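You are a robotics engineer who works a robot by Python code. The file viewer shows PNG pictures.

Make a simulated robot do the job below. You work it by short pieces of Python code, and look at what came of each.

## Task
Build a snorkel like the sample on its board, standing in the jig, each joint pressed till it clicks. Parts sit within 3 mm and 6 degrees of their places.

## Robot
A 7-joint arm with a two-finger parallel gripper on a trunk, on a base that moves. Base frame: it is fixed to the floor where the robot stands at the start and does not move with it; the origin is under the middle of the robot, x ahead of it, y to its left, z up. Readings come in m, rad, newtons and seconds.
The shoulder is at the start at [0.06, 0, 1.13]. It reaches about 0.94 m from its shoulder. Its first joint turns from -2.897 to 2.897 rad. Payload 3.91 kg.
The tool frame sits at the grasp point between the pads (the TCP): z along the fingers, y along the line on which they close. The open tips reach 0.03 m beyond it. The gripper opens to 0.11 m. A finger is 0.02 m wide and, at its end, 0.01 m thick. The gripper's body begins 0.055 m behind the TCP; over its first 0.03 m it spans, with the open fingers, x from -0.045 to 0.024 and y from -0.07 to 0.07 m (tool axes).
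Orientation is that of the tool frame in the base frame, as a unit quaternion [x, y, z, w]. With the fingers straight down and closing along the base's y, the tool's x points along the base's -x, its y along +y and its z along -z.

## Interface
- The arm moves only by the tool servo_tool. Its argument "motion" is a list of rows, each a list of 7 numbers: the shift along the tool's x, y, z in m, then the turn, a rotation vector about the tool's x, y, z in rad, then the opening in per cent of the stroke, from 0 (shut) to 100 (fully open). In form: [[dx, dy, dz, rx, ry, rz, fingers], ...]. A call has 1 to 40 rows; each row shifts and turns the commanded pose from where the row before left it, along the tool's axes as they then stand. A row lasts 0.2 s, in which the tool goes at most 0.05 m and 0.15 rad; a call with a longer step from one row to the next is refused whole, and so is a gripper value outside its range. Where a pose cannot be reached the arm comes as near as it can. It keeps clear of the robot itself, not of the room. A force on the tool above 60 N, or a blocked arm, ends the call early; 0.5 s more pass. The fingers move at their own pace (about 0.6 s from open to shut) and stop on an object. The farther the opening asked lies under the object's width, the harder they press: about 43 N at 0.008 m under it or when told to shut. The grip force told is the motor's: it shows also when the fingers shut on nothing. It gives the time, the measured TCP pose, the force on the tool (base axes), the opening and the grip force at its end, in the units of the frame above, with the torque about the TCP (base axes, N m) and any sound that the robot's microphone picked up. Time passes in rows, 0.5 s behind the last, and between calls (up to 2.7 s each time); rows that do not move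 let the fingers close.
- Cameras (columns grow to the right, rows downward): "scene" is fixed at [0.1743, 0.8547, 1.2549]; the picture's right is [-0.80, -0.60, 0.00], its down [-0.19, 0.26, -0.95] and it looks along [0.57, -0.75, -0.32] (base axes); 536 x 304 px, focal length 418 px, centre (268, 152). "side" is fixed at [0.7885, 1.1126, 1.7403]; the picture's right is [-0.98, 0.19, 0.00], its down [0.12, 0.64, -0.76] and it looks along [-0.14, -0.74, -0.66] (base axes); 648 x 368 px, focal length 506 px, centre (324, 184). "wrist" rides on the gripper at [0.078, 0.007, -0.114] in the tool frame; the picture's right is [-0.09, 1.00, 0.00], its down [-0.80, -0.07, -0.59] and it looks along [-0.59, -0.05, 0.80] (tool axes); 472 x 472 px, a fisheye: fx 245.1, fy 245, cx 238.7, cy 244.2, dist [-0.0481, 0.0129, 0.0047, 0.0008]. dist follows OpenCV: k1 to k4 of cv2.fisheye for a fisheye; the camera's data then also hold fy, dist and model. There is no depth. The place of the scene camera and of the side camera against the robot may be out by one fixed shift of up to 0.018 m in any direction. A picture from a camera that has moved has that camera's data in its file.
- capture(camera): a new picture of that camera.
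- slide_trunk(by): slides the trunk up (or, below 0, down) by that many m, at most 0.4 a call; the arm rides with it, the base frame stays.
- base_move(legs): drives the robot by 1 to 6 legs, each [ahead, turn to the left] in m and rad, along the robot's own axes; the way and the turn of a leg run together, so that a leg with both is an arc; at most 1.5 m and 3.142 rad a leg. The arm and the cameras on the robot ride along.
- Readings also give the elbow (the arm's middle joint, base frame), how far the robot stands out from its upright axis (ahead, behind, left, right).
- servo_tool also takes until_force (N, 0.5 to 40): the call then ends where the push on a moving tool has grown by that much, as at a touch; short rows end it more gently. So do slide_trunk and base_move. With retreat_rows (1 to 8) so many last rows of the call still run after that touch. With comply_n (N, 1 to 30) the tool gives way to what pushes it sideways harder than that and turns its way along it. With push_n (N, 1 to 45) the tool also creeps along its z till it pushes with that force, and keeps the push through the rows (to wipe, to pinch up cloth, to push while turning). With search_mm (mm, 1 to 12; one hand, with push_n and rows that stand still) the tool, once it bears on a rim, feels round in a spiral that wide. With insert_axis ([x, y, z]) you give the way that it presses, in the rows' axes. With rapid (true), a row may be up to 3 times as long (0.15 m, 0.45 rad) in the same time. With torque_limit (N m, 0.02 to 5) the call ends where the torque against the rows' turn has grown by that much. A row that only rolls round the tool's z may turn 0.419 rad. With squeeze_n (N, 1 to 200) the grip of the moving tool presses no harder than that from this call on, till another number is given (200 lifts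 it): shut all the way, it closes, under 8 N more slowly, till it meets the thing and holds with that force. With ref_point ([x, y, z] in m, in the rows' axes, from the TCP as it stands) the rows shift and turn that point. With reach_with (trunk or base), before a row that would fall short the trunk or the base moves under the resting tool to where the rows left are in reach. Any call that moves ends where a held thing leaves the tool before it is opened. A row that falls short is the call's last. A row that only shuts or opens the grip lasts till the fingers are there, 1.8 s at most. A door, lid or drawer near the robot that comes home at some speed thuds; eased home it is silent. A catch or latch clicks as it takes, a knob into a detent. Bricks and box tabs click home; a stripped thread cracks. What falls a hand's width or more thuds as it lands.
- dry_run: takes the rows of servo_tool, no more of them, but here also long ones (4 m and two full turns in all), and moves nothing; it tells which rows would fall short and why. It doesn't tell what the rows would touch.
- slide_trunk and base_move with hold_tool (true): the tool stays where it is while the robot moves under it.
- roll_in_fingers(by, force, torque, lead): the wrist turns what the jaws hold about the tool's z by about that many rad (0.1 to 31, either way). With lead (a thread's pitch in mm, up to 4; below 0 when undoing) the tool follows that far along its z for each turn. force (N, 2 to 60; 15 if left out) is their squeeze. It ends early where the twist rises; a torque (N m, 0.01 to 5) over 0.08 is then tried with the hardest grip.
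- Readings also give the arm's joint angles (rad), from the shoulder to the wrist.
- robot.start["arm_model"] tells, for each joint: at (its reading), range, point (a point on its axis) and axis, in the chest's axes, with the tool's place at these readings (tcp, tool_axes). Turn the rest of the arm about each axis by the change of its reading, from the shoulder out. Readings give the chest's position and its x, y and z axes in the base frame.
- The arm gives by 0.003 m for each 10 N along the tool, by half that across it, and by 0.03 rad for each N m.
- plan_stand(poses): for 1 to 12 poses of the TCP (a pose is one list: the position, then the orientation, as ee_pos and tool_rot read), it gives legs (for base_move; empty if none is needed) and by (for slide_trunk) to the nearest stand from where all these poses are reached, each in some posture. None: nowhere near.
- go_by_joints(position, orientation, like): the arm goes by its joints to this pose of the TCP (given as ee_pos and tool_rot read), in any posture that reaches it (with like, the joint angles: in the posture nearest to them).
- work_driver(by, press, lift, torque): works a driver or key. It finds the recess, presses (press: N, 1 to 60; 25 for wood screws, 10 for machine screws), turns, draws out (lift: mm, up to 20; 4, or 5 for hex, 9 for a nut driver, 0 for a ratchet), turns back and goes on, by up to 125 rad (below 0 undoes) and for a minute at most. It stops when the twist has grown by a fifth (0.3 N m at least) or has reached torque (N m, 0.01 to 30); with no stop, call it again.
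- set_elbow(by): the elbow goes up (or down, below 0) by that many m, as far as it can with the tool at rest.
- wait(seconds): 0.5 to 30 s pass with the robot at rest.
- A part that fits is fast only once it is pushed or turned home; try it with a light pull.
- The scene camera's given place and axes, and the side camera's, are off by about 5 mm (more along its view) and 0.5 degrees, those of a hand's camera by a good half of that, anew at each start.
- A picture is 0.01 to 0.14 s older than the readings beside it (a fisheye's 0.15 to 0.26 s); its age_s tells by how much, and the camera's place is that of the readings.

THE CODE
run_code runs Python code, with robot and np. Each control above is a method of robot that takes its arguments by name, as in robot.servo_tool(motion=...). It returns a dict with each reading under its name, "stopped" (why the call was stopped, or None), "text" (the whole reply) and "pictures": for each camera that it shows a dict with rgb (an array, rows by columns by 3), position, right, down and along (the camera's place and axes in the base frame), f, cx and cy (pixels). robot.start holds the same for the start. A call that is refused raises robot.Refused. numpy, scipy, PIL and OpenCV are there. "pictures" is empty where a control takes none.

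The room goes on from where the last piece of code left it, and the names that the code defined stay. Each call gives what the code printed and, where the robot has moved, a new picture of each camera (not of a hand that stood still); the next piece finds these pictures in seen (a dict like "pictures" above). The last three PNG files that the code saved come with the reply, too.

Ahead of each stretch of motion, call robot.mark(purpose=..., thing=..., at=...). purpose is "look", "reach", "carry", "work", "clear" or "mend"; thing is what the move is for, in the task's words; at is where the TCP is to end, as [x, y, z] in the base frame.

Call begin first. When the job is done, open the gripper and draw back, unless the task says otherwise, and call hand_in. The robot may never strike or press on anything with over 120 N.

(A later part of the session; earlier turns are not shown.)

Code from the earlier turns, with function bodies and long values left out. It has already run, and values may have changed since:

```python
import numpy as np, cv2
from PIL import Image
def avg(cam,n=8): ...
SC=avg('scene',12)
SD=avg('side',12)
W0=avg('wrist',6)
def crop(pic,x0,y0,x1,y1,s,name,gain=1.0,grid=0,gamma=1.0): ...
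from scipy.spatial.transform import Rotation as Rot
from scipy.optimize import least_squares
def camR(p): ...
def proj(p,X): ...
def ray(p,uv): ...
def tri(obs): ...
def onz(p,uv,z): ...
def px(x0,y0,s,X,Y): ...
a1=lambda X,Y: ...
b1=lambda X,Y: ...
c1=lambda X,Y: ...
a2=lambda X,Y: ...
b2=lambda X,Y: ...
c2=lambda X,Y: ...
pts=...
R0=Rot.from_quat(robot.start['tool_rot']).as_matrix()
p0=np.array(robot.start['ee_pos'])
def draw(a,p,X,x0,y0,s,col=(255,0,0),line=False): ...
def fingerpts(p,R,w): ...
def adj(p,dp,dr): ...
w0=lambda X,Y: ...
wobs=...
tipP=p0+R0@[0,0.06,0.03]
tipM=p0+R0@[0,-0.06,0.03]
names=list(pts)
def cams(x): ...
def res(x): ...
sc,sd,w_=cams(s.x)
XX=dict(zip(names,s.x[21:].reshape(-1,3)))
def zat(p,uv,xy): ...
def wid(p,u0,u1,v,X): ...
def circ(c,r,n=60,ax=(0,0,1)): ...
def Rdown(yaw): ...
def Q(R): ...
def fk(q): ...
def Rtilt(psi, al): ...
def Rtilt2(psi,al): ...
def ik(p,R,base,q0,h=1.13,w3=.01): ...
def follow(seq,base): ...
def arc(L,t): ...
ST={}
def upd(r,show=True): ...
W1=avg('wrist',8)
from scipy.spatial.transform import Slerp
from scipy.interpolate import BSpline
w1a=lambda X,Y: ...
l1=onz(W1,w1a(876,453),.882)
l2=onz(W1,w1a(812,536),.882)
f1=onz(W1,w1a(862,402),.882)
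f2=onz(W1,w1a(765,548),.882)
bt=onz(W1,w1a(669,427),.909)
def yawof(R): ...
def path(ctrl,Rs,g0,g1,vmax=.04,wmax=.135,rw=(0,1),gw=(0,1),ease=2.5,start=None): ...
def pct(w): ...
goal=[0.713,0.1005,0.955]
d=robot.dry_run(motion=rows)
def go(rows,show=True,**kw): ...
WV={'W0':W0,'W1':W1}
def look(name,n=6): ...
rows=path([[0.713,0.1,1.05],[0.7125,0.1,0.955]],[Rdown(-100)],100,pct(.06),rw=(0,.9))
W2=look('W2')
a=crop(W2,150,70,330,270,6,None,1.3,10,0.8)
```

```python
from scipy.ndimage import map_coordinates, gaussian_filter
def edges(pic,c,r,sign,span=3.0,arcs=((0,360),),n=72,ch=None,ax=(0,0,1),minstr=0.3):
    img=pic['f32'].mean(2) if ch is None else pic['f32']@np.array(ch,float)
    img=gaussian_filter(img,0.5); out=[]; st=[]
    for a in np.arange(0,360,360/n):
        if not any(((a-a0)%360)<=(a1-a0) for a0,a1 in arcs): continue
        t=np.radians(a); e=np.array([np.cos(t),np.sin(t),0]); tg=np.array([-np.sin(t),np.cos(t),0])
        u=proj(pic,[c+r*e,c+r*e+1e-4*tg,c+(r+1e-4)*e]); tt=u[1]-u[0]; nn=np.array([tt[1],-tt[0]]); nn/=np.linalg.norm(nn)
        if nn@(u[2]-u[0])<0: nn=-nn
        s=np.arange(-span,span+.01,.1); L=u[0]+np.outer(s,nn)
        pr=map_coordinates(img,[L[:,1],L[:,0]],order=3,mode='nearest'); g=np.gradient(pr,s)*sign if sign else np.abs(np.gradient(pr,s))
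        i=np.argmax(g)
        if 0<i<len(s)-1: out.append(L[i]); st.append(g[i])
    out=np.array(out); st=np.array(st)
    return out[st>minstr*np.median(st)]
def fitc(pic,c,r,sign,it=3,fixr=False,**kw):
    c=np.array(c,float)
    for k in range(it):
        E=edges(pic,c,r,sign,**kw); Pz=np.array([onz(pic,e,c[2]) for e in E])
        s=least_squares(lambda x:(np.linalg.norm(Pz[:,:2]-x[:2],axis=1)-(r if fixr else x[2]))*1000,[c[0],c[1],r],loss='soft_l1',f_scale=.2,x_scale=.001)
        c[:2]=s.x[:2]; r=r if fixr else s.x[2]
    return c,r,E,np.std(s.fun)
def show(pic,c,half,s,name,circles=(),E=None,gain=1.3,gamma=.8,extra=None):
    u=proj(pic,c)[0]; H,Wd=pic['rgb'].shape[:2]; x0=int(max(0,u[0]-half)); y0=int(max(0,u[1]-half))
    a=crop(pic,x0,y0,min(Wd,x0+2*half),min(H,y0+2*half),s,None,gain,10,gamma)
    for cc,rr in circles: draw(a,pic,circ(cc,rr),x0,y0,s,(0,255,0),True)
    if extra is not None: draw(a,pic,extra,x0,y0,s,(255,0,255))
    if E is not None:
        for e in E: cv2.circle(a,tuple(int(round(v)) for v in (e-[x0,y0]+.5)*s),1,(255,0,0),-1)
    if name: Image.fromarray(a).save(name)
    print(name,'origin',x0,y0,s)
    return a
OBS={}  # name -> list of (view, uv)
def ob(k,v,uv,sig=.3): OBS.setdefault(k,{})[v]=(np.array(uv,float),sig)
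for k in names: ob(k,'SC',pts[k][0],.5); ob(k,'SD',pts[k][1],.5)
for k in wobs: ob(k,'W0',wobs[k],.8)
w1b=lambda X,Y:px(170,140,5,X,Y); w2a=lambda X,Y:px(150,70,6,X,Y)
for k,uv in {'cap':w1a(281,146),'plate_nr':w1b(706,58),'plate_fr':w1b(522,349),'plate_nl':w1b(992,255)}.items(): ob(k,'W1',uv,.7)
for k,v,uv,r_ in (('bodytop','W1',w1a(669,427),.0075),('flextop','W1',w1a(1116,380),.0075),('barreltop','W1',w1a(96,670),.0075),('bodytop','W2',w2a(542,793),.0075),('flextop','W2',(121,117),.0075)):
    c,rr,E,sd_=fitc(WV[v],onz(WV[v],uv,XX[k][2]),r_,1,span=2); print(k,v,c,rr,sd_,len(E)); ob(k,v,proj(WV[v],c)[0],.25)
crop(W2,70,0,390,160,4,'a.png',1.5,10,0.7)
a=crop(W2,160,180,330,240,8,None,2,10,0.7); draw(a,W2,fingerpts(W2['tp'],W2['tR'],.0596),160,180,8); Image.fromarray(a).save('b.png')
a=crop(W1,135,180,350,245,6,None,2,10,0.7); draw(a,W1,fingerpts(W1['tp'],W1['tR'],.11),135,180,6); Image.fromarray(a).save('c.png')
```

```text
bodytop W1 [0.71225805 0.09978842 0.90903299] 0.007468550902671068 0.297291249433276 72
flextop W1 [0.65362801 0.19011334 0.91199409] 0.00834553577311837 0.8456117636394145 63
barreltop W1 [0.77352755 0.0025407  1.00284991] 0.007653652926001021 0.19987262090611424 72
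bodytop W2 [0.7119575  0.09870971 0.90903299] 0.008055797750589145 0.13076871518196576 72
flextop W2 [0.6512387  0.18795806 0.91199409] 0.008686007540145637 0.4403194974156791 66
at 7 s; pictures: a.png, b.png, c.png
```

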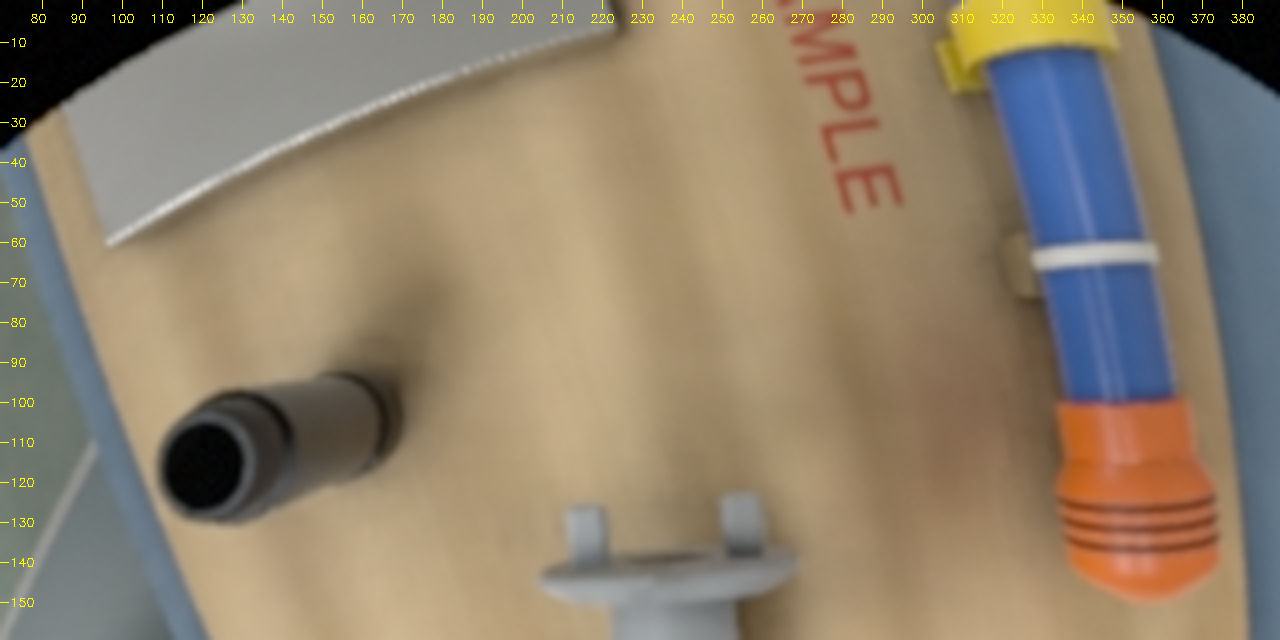

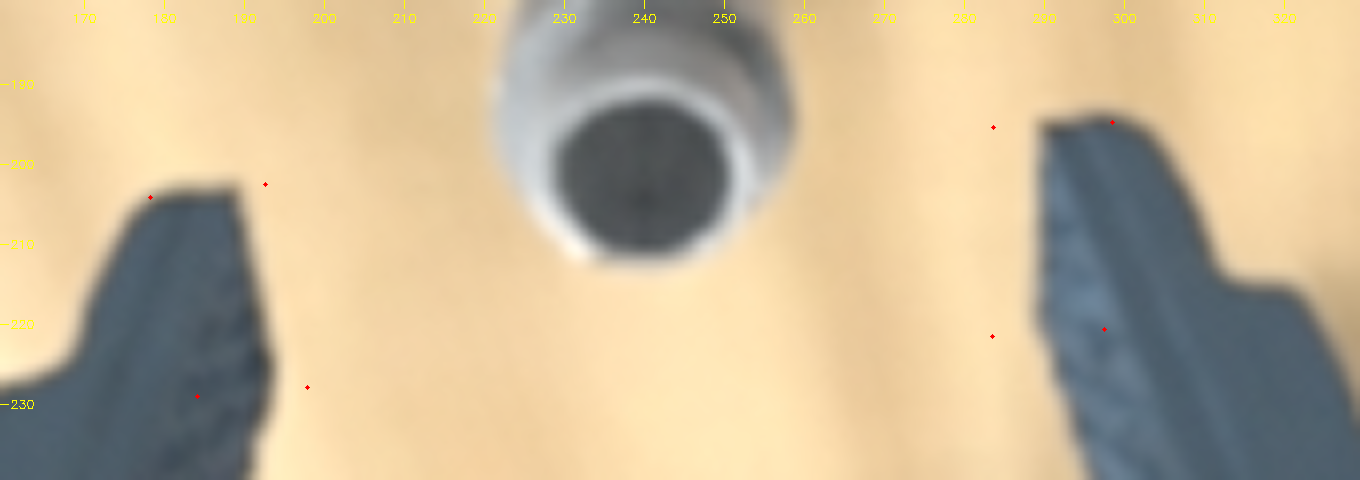

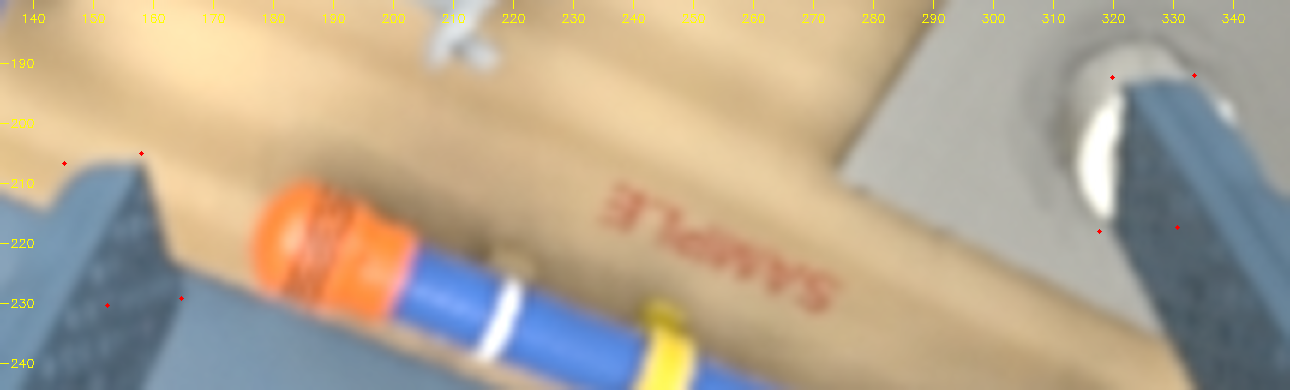

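```python
W2old=W2
r=robot.capture(camera='wrist'); print(r['text'], r.keys())
W2=look('W2')
print(W2['position'],W2old['position'],W2['age_s'])
a=crop(W2,160,180,330,240,8,None,2,10,0.7); draw(a,W2,fingerpts(W2['tp'],W2['tR'],.0596),160,180,8); Image.fromarray(a).save('b.png')
```

```text
taken dict_keys(['stopped', 'text', 'taken', 'pictures'])
cam in tool [ 0.0788  0.0063 -0.1127] [-0.5938 -0.0503  0.803 ] [-0.0865  0.9962 -0.0016]
[0.7322 0.1761 1.069 ] [0.7322 0.1761 1.069 ] 0.221
at 7 s; pictures: b.png
```

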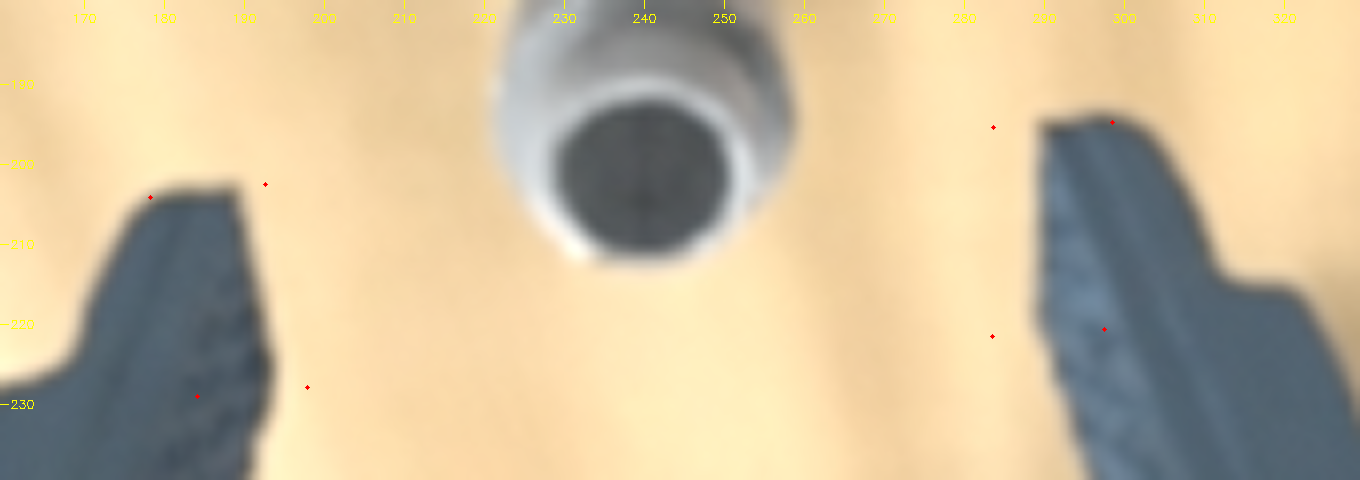

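```python
r=upd(robot.wait(seconds=0.5))
W2=look('W2')
print(W2['position'],W2old['position'],W2['age_s'])
a=crop(W2,160,180,330,240,8,None,2,10,0.7); draw(a,W2,fingerpts(W2['tp'],W2['tR'],.0596),160,180,8); Image.fromarray(a).save('b.png')
```

```text
clock: 7.5
ee_pos: [0.7119, 0.0998, 0.9563]
tool_rot: [0.765, 0.644, -0.001, -0.003]
force: [-0.2, -0.2, 0.2]
mean force: [0.39, 0.15, -0.01]
ft_torque: [0.02, 0.0, -0.04]
grip_width: 0.0596
gripper_force: 0.1
joint angles: [0.169, 0.642, -0.452, 1.925, 0.436, 0.675, 1.408]
elbow: [0.4775, 0.164, 1.4147]
trunk travel left (down, up): [-0.575, 0.035]
robot x, y, heading: [0.1813, 0.0507, 0.557]
stands out: [0.558, 0.253, 0.27, 0.299]
chest position: [0.1828, 0.0521, 1.1304]
chest axes: [[0.8493, 0.528, -0.0001], [-0.528, 0.8493, 0.0], [0.0, 0.0, 1.0]]
cam in tool [ 0.0788  0.0062 -0.1127] [-0.5937 -0.0501  0.8031] [-0.0865  0.9962 -0.0018]
[0.7321 0.176  1.0691] [0.7322 0.1761 1.069 ] 0.197
at 8 s; pictures: scene, wrist, side, b.png
```

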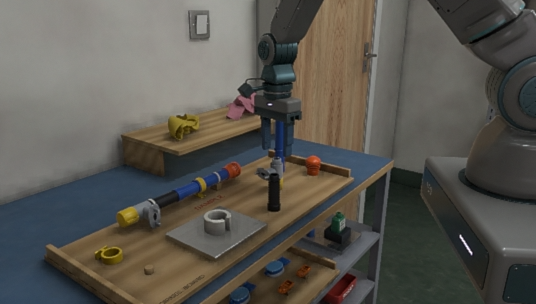

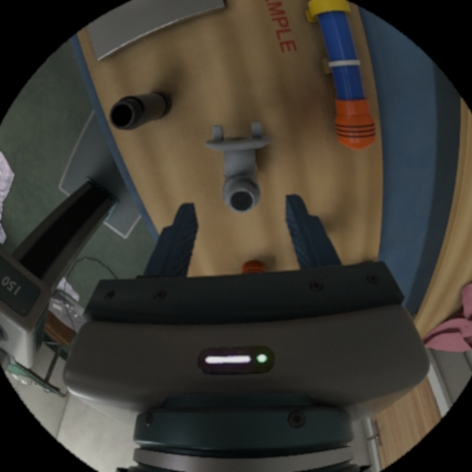

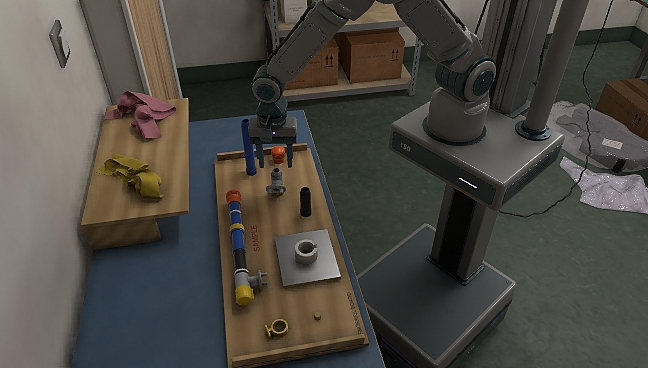

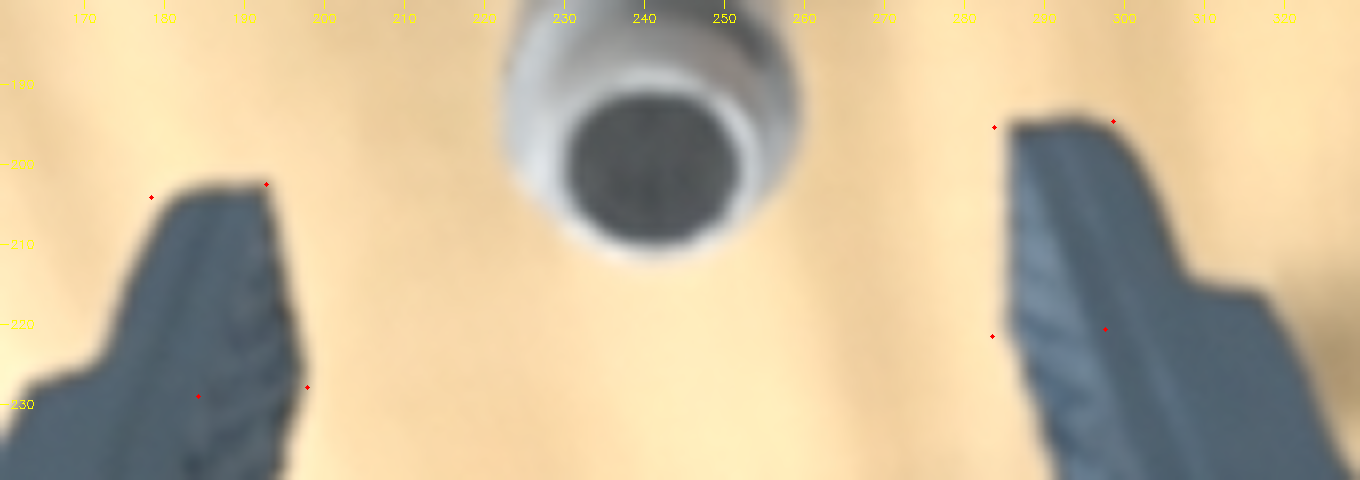

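```python
TCT=np.array([0.0784,0.0065,-0.1138])
RCT=camR({'right':np.array([-0.0860,0.9963,-0.0010]),'down':np.array([-0.8006,-0.0695,-0.5951]),'along':np.array([-0.5930,-0.0502,0.8036])}).T  # camera axes as columns, tool frame
def toolpose(w):
    R=camR(w).T@RCT.T; return w['position']-R@TCT,R
for k,v,uv,r_ in (('bodytop','W2',(241.2,200.4),.008),('flextop','W2',(122,116),.008)):
    c,rr,E,sd_=fitc(WV[v],onz(WV[v],uv,XX[k][2]),r_,1,span=2); print(k,v,c,rr,sd_,len(E)); ob(k,v,proj(WV[v],c)[0],.25)
FING=[]  # (view, tool point, uv)
b3=lambda X,Y:px(160,180,8,X,Y); c3=lambda X,Y:px(135,180,6,X,Y)
FING+=[('W2',(.01,-1,.0596),b3(268,182)),('W2',(.01,1,.0596),b3(1010,122)),('W2',(-.01,-1,.0596),b3(306,378)),('W2',(-.01,1,.0596),b3(1008,328)),
       ('W1',(.01,-1,.11),c3(143,160)),('W1',(.01,1,.11),c3(1124,84)),('W1',(-.01,1,.11),c3(1113,224))]
FIXT=[('SC',tipP,px(405,0,10,254,777),.5),('SC',tipM,px(405,0,10,408,714),.5),('SD',tipP,px(335,0,14,378,783),.7),('SD',tipM,px(335,0,14,232,510),.7)]
HE=np.zeros(6); CAL={}
def wadj(w,he=None,e=np.zeros(6)):
    he=HE if he is None else he
    p,R=toolpose(w); return adj(w,R@he[:3]+e[:3],R@he[3:6]+e[3:6])
def BA(verbose=True):
    global HE,sc,sd
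    ks=[k for k in OBS if len(OBS[k])>=2]; vs=sorted({v for k in ks for v in OBS[k] if v not in('SC','SD')})
    X0=np.array([XX[k] if k in XX else tri([({'SC':sc,'SD':sd}.get(v) or WV[v],o[0]) for v,o in OBS[k].items()])[0] for k in ks])
    n0=23+6*len(vs)
    def cm(x):
        d={'SC':adj(SC,x[0:3]+x[3:6],x[6:9]),'SD':adj(SD,x[0:3]+x[9:12],x[12:15])}
        for i,v in enumerate(vs): d[v]=wadj(WV[v],x[15:21],x[23+6*i:29+6*i])
        return d
    def f(x,det=False):
        d=cm(x); X=x[n0:].reshape(-1,3); r=[x[0:3]/.009,x[3:6]/.004,x[6:9]/.006,x[9:12]/.004,x[12:15]/.006,x[15:18]/.002,x[18:21]/.0035,x[21:23]/.0007,(x[23:n0].reshape(-1,6)/[.0004,.0004,.0004,.0008,.0008,.0008]).ravel()]
        for k,Xk in zip(ks,X):
            for v,(uv,sg) in OBS[k].items():
                e=(proj(d[v],Xk)[0]-uv)/sg; r.append(e)
                if det and np.abs(e).max()>2: print('  out',k,v,np.round(e*sg,2))
        for v,X_,uv,sg in FIXT: r.append((proj(d[v],X_)[0]-uv)/sg)
        for v,(a,s_,w),uv in FING:
            p,R=toolpose(WV[v]); e=(proj(wadj(WV[v],x[15:21]),p+R@[a,s_*(w/2+x[21]),.03+x[22]])[0]-uv)/.5; r.append(e)
            if det and np.abs(e).max()>2: print('  out finger',v,np.round(e*.5,2))
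        zz=np.array([X[ks.index(k)][2] for k in ('plate_fl','plate_nl','plate_nr','plate_fr')]); r.append((zz-zz.mean())/.0005)
        return np.concatenate(r)
    s=least_squares(f,np.r_[np.zeros(n0),X0.ravel()],x_scale=.003,loss='soft_l1',f_scale=1.5)
    f(s.x,True); HE=s.x[15:21].copy(); d=cm(s.x); sc,sd=d['SC'],d['SD']; CAL.update(d)
    cov=np.sqrt(np.diag(np.linalg.inv(s.jac.T@s.jac)))
    print('cost',round(s.cost,1),len(s.fun),'HE',np.round(HE,4),'+-',np.round(cov[15:21],4),'fing',np.round(s.x[21:23],4))
    for k,Xk,c in zip(ks,s.x[n0:].reshape(-1,3),cov[n0:].reshape(-1,3)):
        XX[k]=Xk
        if verbose is True or (verbose and k in verbose): print(k,np.round(Xk,4),np.round(c*1000,1))
a=crop(W2,80,0,240,70,8,'a.png',1.3,10,0.8)
a=crop(W2,195,110,285,220,10,'b.png',1.3,10,0.8)
BA()
```

```text
bodytop W2 [0.71290517 0.09925936 0.90903299] 0.007966088853113949 0.08207807860870178 72
flextop W2 [0.65211821 0.18851436 0.91199409] 0.00861372197352655 0.47510735070111026 65
  out finger W1 [-0.37  1.4 ]
cost 15.9 151 HE [ 0.0011 -0.001  -0.0009 -0.0028 -0.0022  0.0034] +- [0.0007 0.0004 0.0009 0.0021 0.0029 0.002 ] fing [ 0.001 -0.   ]
jigtop [0.6755 0.3402 0.8709] [1.3 1.6 1.9]
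plate_fl [0.7393 0.4143 0.8419] [1.5 1.5 1.7]
plate_nl [0.6106 0.4135 0.842 ] [1.2 1.3 1.6]
plate_nr [0.6118 0.265  0.8418] [1.1 1.1 1.6]
plate_fr [0.7406 0.266  0.842 ] [1.2 1.2 1.6]
peg [0.6787 0.4996 0.8422] [1.6 1.7 2.2]
cliptop [0.7593 0.5153 0.8456] [1.6 1.7 2.2]
barreltop [0.7732 0.0011 1.0026] [1.1 1.  1.6]
bodytop [0.7122 0.0993 0.9085] [0.4 0.6 1.3]
flextop [0.6527 0.1895 0.914 ] [0.6 0.5 1.2]
cap [ 0.6923 -0.0368  0.8664] [1.  1.3 1.7]
samplebot [0.8261 0.449  0.8578] [1.7 1.8 2.4]
rail_r [ 0.8641 -0.0701  0.8529] [2.  3.6 3. ]
at 8 s; pictures: a.png, b.png
```

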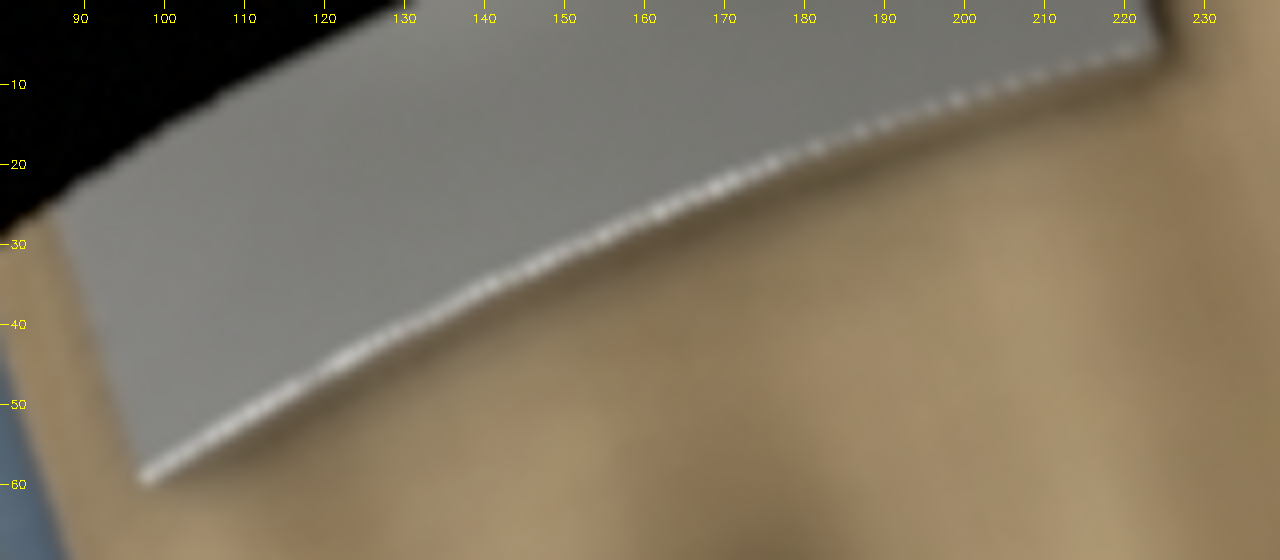

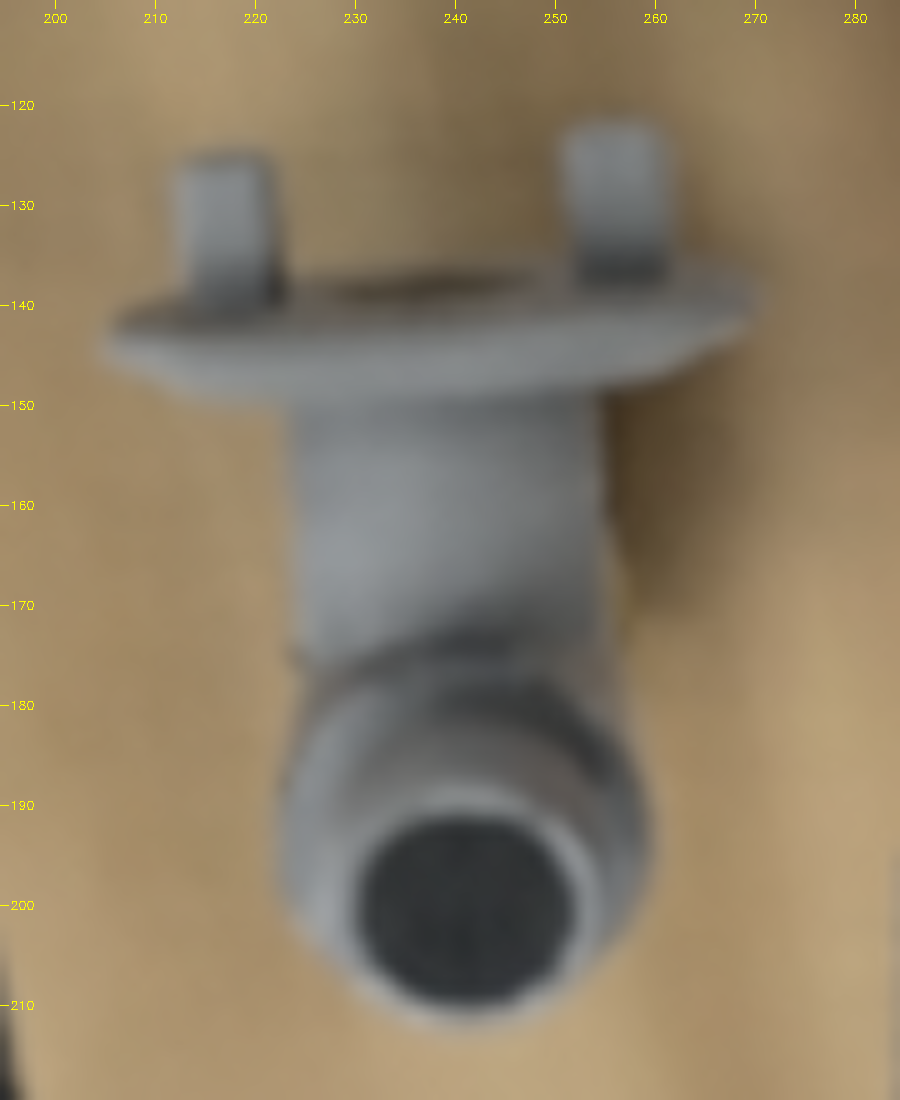

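```python
a4=lambda X,Y:px(80,0,8,X,Y); b4=lambda X,Y:px(195,110,10,X,Y)
ob('plate_nr','W2',a4(141,484),.6); ob('plate_fr','W2',a4(1163,50),.7)
BA()
w=wadj(W2)
L1=onz(w,b4(222,158),.885); L2=onz(w,b4(610,122),.885); F1=onz(w,b4(100,345),.882); F2=onz(w,b4(763,300),.882)
bt=XX['bodytop']
def az(v): return np.degrees(np.arctan2(v[1],v[0]))
print(L1,L2,az((L1+L2)/2-bt),az(L2-L1)+90,az((F1+F2)/2-bt),az(F2-F1)+90,np.linalg.norm(F2-F1))
print('plate dirs',az(XX['plate_fr']-XX['plate_nr']),az(XX['plate_fl']-XX['plate_nl']),az(XX['plate_nl']-XX['plate_nr'])-90,az(XX['plate_fl']-XX['plate_fr'])-90)
tp,tR=toolpose(W2); print(tp,yawof(tR),tR[:,2],ST['p'],ST['R'][:,2])
```

```text
out finger W1 [-0.34  1.43]
cost 17.4 155 HE [ 0.001  -0.0008 -0.0008 -0.0017 -0.0019  0.0038] +- [0.0006 0.0004 0.0009 0.0018 0.0024 0.002 ] fing [ 0.001 -0.   ]
jigtop [0.6759 0.3399 0.8703] [1.2 1.6 1.7]
plate_fl [0.7398 0.4139 0.8411] [1.4 1.5 1.5]
plate_nl [0.6109 0.4132 0.8413] [1.2 1.3 1.4]
plate_nr [0.612  0.2642 0.8411] [0.8 0.9 1.4]
plate_fr [0.7418 0.2652 0.8412] [0.8 0.9 1.4]
peg [0.6792 0.4994 0.8415] [1.5 1.7 2.1]
cliptop [0.7598 0.515  0.8448] [1.5 1.7 2. ]
barreltop [7.7340e-01 9.0000e-04 1.0024e+00] [1.1 1.  1.6]
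bodytop [0.7122 0.0992 0.9084] [0.4 0.5 1.2]
flextop [0.6527 0.1894 0.9139] [0.5 0.5 1.1]
cap [ 0.6924 -0.0372  0.8662] [1.  1.2 1.7]
samplebot [0.8267 0.4487 0.8571] [1.6 1.8 2.3]
rail_r [ 0.8645 -0.0706  0.8526] [2.  3.6 2.9]
[0.7082205  0.15519474 0.885     ] [0.73669735 0.15042297 0.885     ] 79.17954042425889 80.48750942672278 79.2394032688455 79.11074252704215 0.051371438909063954
plate dirs 0.39844312309070007 0.2846830834430773 0.4153184838865087 0.782366465822534
[0.71172733 0.10013339 0.95522085] -99.85328531719243 [-0.0048539   0.00232503 -0.99998552] [0.7119 0.0998 0.9563] [-0.00539416  0.0033021  -0.99998   ]
at 8 s; pictures: none, as the robot has not moved
```

```python
def sync():
    w=robot.capture(camera='wrist')['pictures']['wrist']; ST['p'],ST['R']=toolpose(w)
def brief(r):
    print({k:r[k] for k in ('stopped','clock','ee_pos','force','ft_torque','grip_width','gripper_force','joint angles') if k in r})
    base={'clock','ee_pos','tool_rot','force','ft_torque','grip_width','gripper_force','joint angles','elbow','trunk travel left (down, up)','robot x, y, heading','stands out','chest position','chest axes',"joints allow a turn about the tool's z of"}
    for l in r['text'].split('\n'):
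        if l.split(':')[0] not in base: print('  >>',l)
def go(rows,**kw):
    r=robot.servo_tool(motion=rows,**kw); ST['r']=r; brief(r); sync(); print('  tool',np.round(ST['p'],4),'yaw',round(yawof(ST['R']),2),'z',np.round(ST['R'][:,2],4)); return r
def look(name,n=6,wait=True):
    if wait: r=robot.wait(seconds=0.5); ST['r']=r; print('mean force',r.get('mean force'),'grip',r['grip_width'])
    w=avg('wrist',n); ST['p'],ST['R']=toolpose(w); w['tp']=ST['p'].copy(); w['tR']=ST['R'].copy(); WV[name]=w
    return w
def still(g,n=1): return [[0,0,0,0,0,0,float(g)]]*n
sync()
robot.mark(purpose='reach',thing='snorkel mouthpiece body',at=[0.7122,0.0992,0.898])
G=pct(.06)
rows=path([[0.7122,0.0992,0.898]],[Rdown(-100.7)],G,G,vmax=.016)
r=go(rows+still(pct(.036))+still(0,2))
W3=look('W3')
crop(W3,170,120,320,290,6,'a.png',1.5,10,0.7)
```

```text
{'stopped': None, 'clock': 10.4, 'ee_pos': [0.7136, 0.0989, 0.8995], 'force': [-0.2, -0.3, 0.0], 'ft_torque': [-0.02, -0.02, -0.03], 'grip_width': 0.0289, 'gripper_force': 43.5, 'joint angles': [0.218, 0.752, -0.387, 1.925, 0.51, 0.56, 1.365]}
  >> mean force: [0.01, -0.15, 0.01]
  tool [0.7125 0.1001 0.8978] yaw -100.91 z [-1.0e-04  3.3e-03 -1.0e+00]
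mean force [-0.13, -0.22, -0.19] grip 0.0289
at 11 s; pictures: scene, wrist, side, a.png
```

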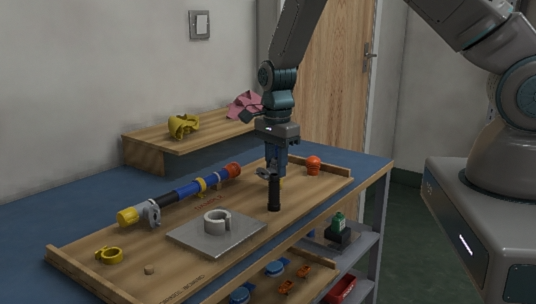

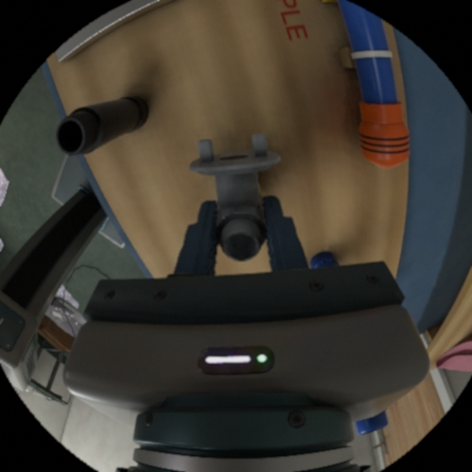

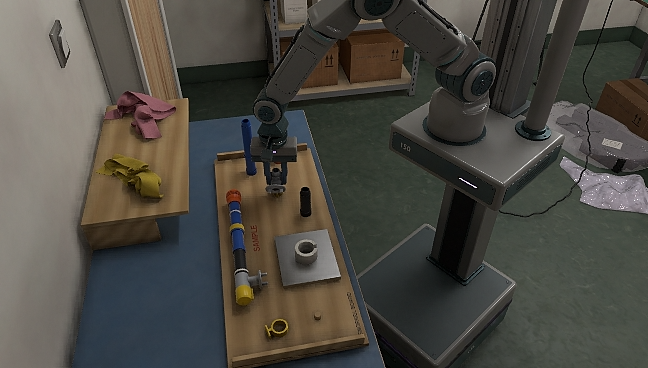

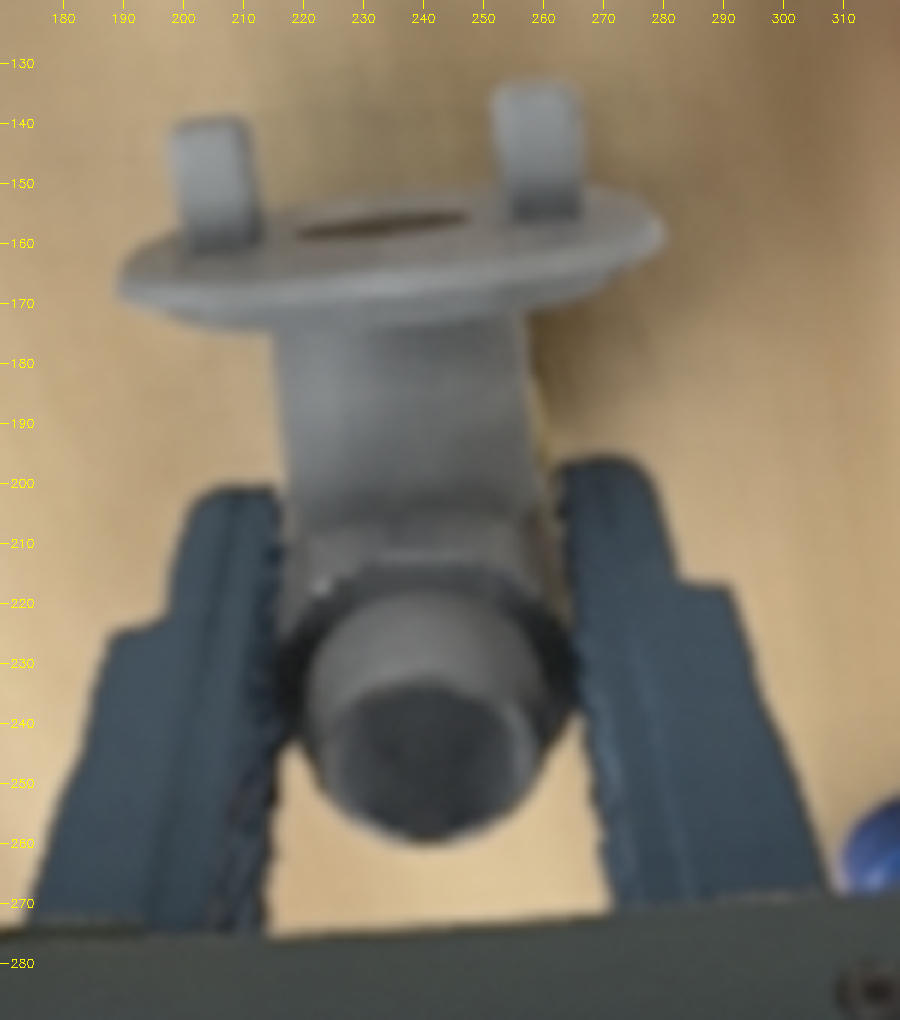

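```python
robot.mark(purpose='carry',thing='snorkel mouthpiece body',at=[0.676,0.34,0.909])
p=ST['p']
rows=path([p+[0,0,.06],[0.712,0.14,1.0],[0.692,0.255,0.995]],[Rdown(-8)],0,0,rw=(.15,1),vmax=.035)
print(len(rows))
r=go(rows)
W4=look('W4')
w=wadj(W4)
a=show(w,XX['jigtop'],60,9,'a.png',[(XX['jigtop'],.026),(XX['jigtop'],.0175)])
crop(W4,170,110,320,280,6,'b.png',1.5,10,0.7)
```

```text
16
{'stopped': 'stopped in row 8: the held thing left the tool; the commanded pose is now the measured one', 'clock': 12.9, 'ee_pos': [0.7105, 0.1332, 0.9864], 'force': [0.0, -1.0, -0.4], 'ft_torque': [0.01, -0.04, 0.0], 'grip_width': 0.0, 'gripper_force': 33.3, 'joint angles': [0.166, 0.562, -0.365, 1.916, 0.298, 0.71, 1.093]}
  >> stopped in row 8: the held thing left the tool; the commanded pose is now the measured one
  tool [0.7099 0.1324 0.9863] yaw -71.3 z [ 0.0022  0.001  -1.    ]
mean force [-0.33, -0.44, -0.12] grip 0.0
a.png origin 197 0 9
at 13 s; pictures: scene, wrist, side, a.png, b.png
```

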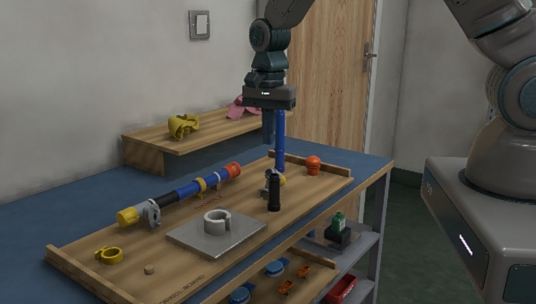

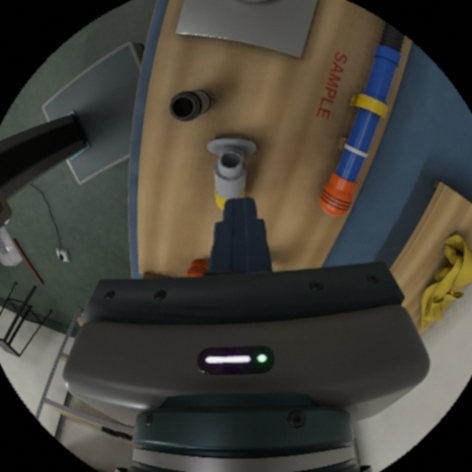

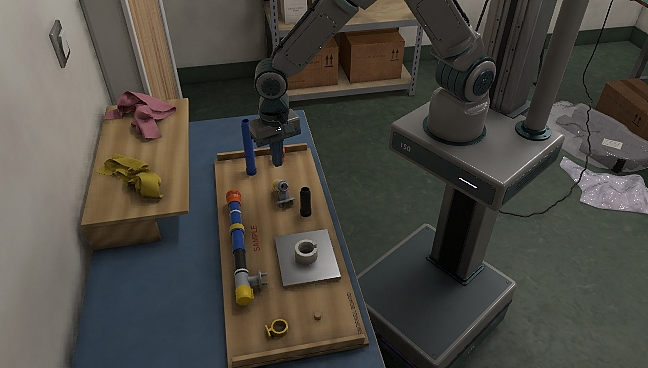

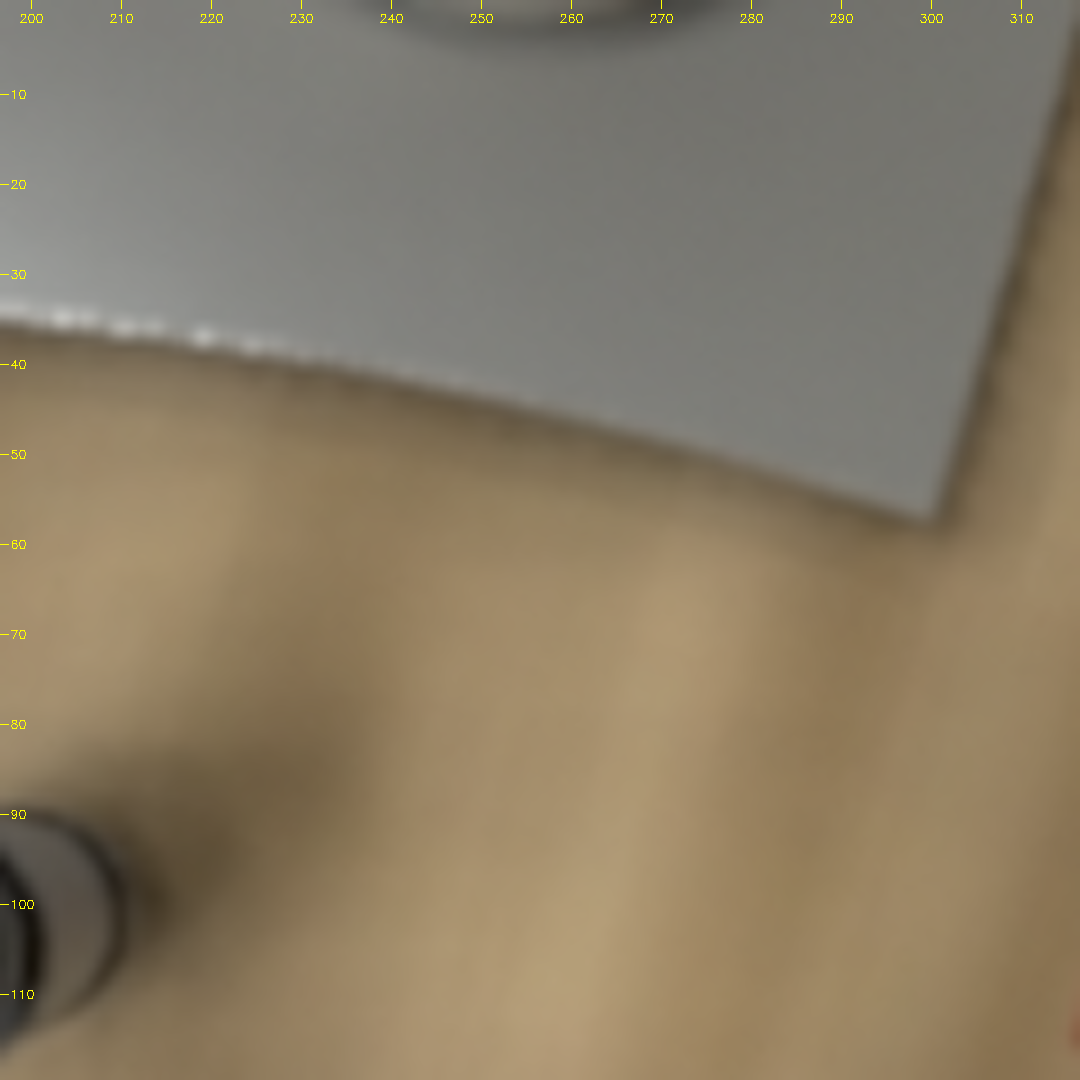

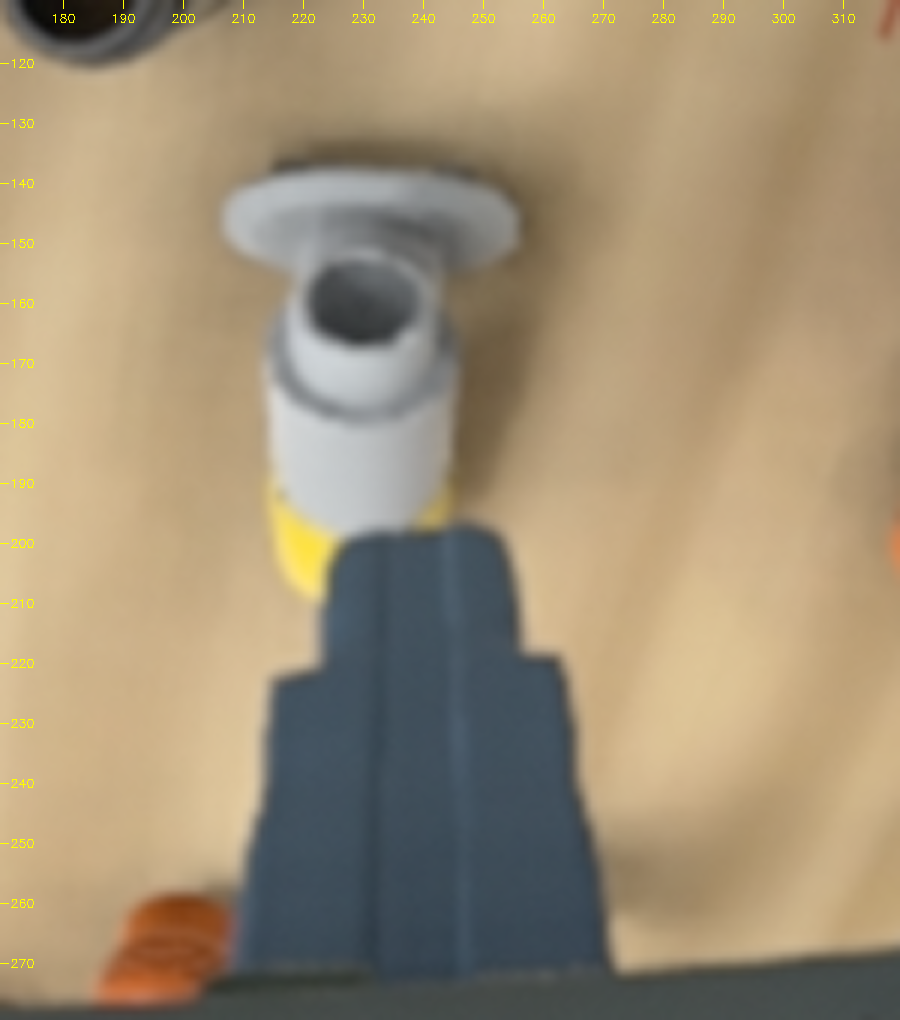

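```python
print(r['text'])
w=wadj(W3); tp,tR=toolpose(W3)
c,rr,E,sd_=fitc(w,onz(w,(241.3,246),.9084),.008,1,span=2); print('spigot in tool',tR.T@(c-tp),rr,sd_)
SC4=avg('scene',8); SD4=avg('side',8)
crop(SC4,240,100,335,220,9,'a.png',1.3,10,0.8)
crop(SD4,235,130,330,230,10,'b.png',1.3,10,0.8)
A=[crop(r['pictures']['wrist'],170,110,320,280,4,None,1.5,10,0.7),crop(W4,170,110,320,280,4,None,1.5,10,0.7)]
Image.fromarray(np.hstack(A)).save('c.png')
```

```text
clock: 12.9
ee_pos: [0.7105, 0.1332, 0.9864]
tool_rot: [0.581, 0.814, 0.002, 0.001]
force: [0.0, -1.0, -0.4]
ft_torque: [0.01, -0.04, 0.0]
grip_width: 0.0
gripper_force: 33.3
joint angles: [0.166, 0.562, -0.365, 1.916, 0.298, 0.71, 1.093]
elbow: [0.4561, 0.1573, 1.4332]
joints allow a turn about the tool's z of: [2.618, -5.236]
trunk travel left (down, up): [-0.575, 0.035]
robot x, y, heading: [0.1813, 0.0507, 0.557]
stands out: [0.551, 0.253, 0.27, 0.268]
chest position: [0.1828, 0.0522, 1.1304]
chest axes: [[0.8493, 0.528, 0.0], [-0.528, 0.8493, -0.0001], [0.0, 0.0001, 1.0]]
stopped in row 8: the held thing left the tool; the commanded pose is now the measured one
spigot in tool [ 0.00177449 -0.00027371 -0.01074609] 0.007942935538951949 0.3972097292424504
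Traceback (most recent call last):
  File "code21", line 8, in <module>
    A=[crop(r['pictures']['wrist'],170,110,320,280,4,None,1.5,10,0.7),crop(W4,170,110,320,280,4,None,1.5,10,0.7)]
            ~~~~~~~~~~~~~^^^^^^^^^
KeyError: 'wrist'
at 13 s; pictures: a.png, b.png
```

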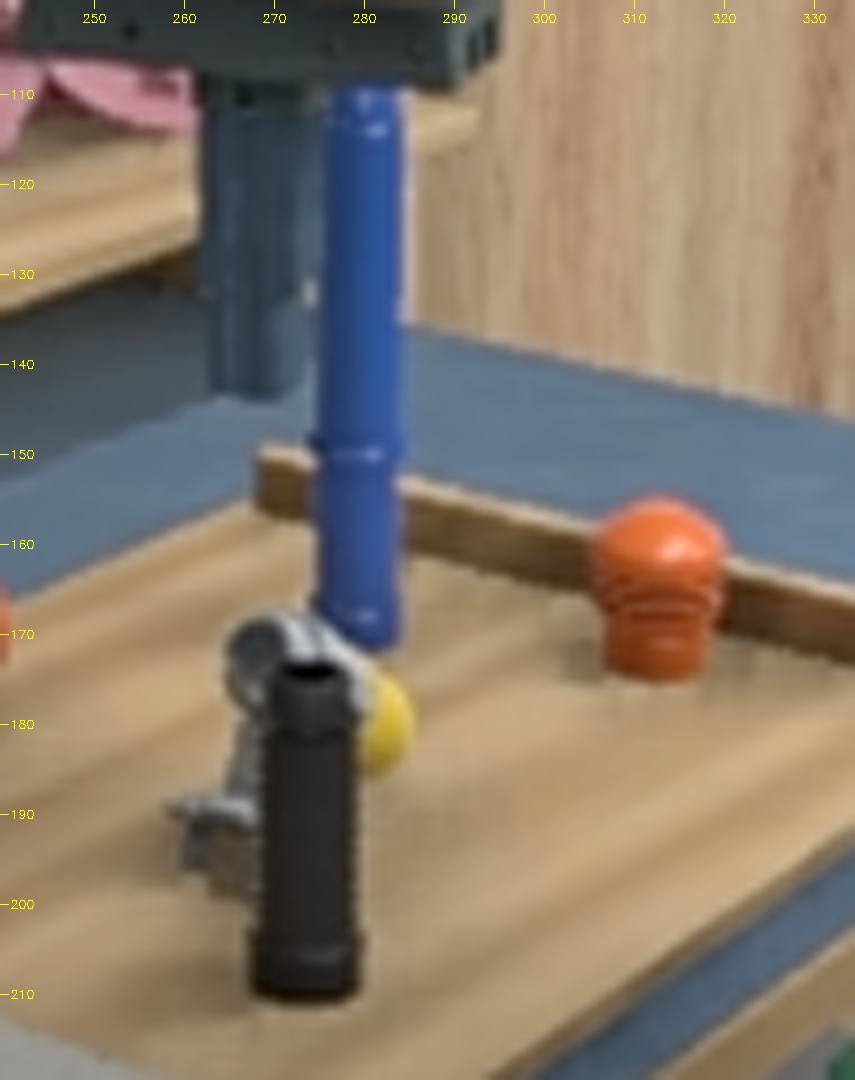

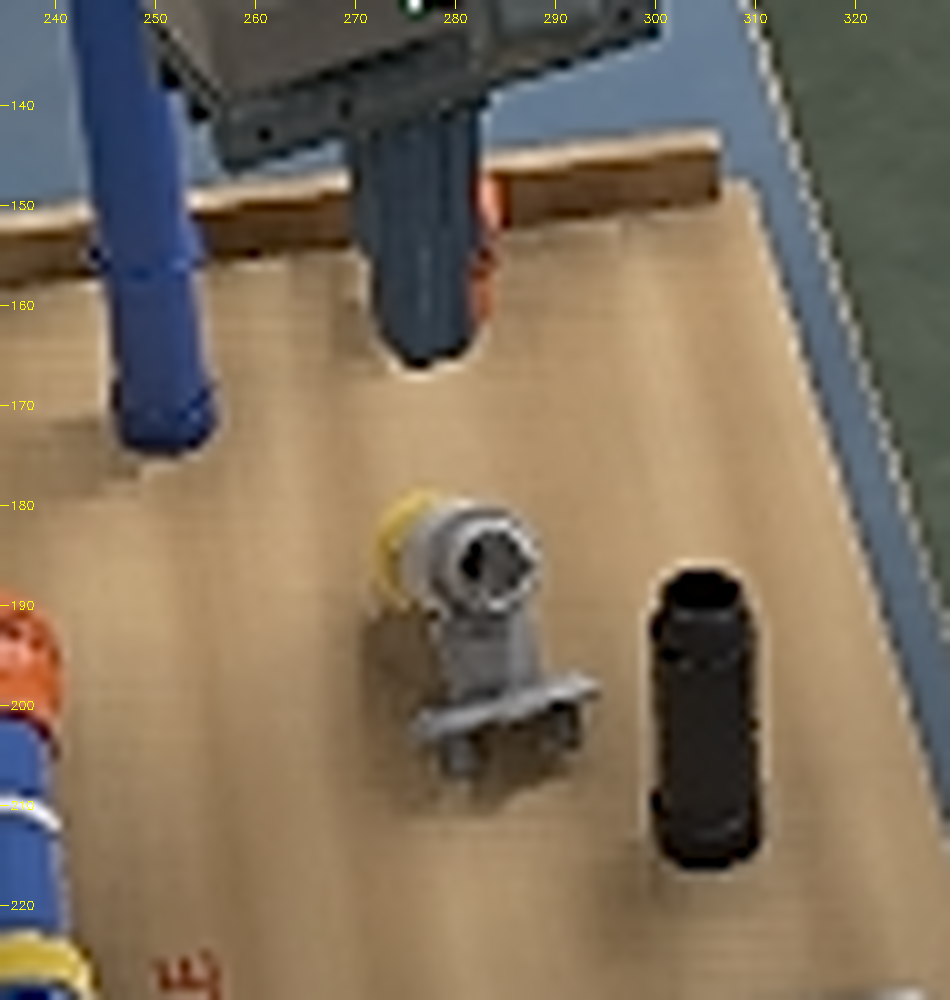

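```python
WV['SC4']=SC4
w4=wadj(W4); b5=lambda X,Y:px(170,110,6,X,Y); s5=lambda X,Y:px(235,130,10,X,Y)
top,e=tri([(w4,b5(362,301)),(sd,s5(497,563)),(sc,b1(262,660))]); print('top',top,e)
fl,e=tri([(w4,b5(222,215)),(sd,s5(600,683))]); print(fl,e)
fr,e=tri([(w4,b5(520,225)),(sd,s5(415,725)),(sc,b1(166,807))]); print(fr,e)
print(az(fr-fl)+90,np.linalg.norm(fr-fl))
# sample dims
for nm,uv in {'bot top edge':a2(257,1005),'yellow/grey':a2(250,900),'grey/black':a2(238,783)}.items(): print(nm,onz(sd,uv,.857+.016))
print('yellow d',wid(sd,a2(188,980)[0],a2(325,980)[0],a2(0,980)[1],np.array([.827,.44,.857])),'grey',wid(sd,a2(182,850)[0],a2(300,850)[0],a2(0,850)[1],np.array([.827,.405,.857])))
def bodymodel(b,R):
    L=[]
    for z,r_ in ((0,.0165),(.033,.0165),(.033,.0143),(.066,.0143),(.066,.0105),(.078,.0105),(.078,.008)):
        L.append(b+circ([0,0,z],r_)@R.T)
    t=np.linspace(0,2*np.pi,60)
    L.append(b+np.stack([0*t+.041,.0257*np.cos(t),.052+.012*np.sin(t)],1)@R.T)
    for s_ in(-1,1): L.append(b+np.array([[.041,s_*.0145,.052],[.056,s_*.0145,.052]])@R.T)
    return L
def overlay(pic,img,L,x0,y0,x1,y1,s,name,gain=1.4):
    a=crop(img,x0,y0,x1,y1,s,None,gain,10,.75)
    for l in L: draw(a,pic,l,x0,y0,s,(255,0,0),True)
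    if name: Image.fromarray(a).save(name)
    return a
def Rbody(azm,tilt): return Rot.from_euler('ZY',[azm,tilt],degrees=True).as_matrix()
def f(x):
    R=Rbody(x[3],x[4]); b=x[:3]
    return np.r_[(b+R@[0,0,.078]-top)/.001,(b+R@[.041,.0257,.052]-fl)/.0015,(b+R@[.041,-.0257,.052]-fr)/.0015]
s=least_squares(f,[.71,.1,.84,103,45],x_scale=[.01,.01,.01,10,10]); print(s.x,s.fun.round(1))
BB=s.x; L=bodymodel(BB[:3],Rbody(*BB[3:])); print('lowest',[round(l[:,2].min(),4) for l in L])
overlay(w4,W4,L,190,120,280,220,9,'a.png'); overlay(sd,SD4,L,260,170,305,215,16,'b.png')
Lb=bodymodel(np.array([.7122,.0992,.8304]),Rbody(79.3,0))
Image.fromarray(np.hstack([overlay(sc,SC4,L,250,150,295,205,14,None),overlay(sc,SC,Lb,250,150,295,205,14,None)])).save('c.png')
```

```text
top [0.69783286 0.1467867  0.89113714] [array([0.3, 0.3]), array([0.1, 0.5]), array([ 0.3, -0.4])]
[0.67232106 0.14389671 0.84474707] [array([0.7, 0.2]), array([ 0.3, -0. ])]
[0.72276429 0.15422476 0.84644967] [array([-0.2, -0. ]), array([-0.1,  0.5]), array([ 0.3, -0.5])]
101.57115041074248 0.05151782782524467
bot top edge [0.82517039 0.45027565 0.873     ]
yellow/grey [0.82459452 0.42003068 0.873     ]
grey/black [0.82491149 0.3845656  0.873     ]
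yellow d 0.03159446705654455 grey 0.02786213876178901
[7.10681030e-01 8.43303570e-02 8.47502559e-01 1.01552057e+02
 5.47454350e+01] [ 0.1 -0.1  1.4 -0.   0.1 -0.5 -0.1  0.  -1.6]
lowest [np.float64(0.834), np.float64(0.8531), np.float64(0.8549), np.float64(0.8739), np.float64(0.877), np.float64(0.884), np.float64(0.886), np.float64(0.8371), np.float64(0.8318), np.float64(0.8318)]
at 13 s; pictures: a.png, b.png, c.png
```

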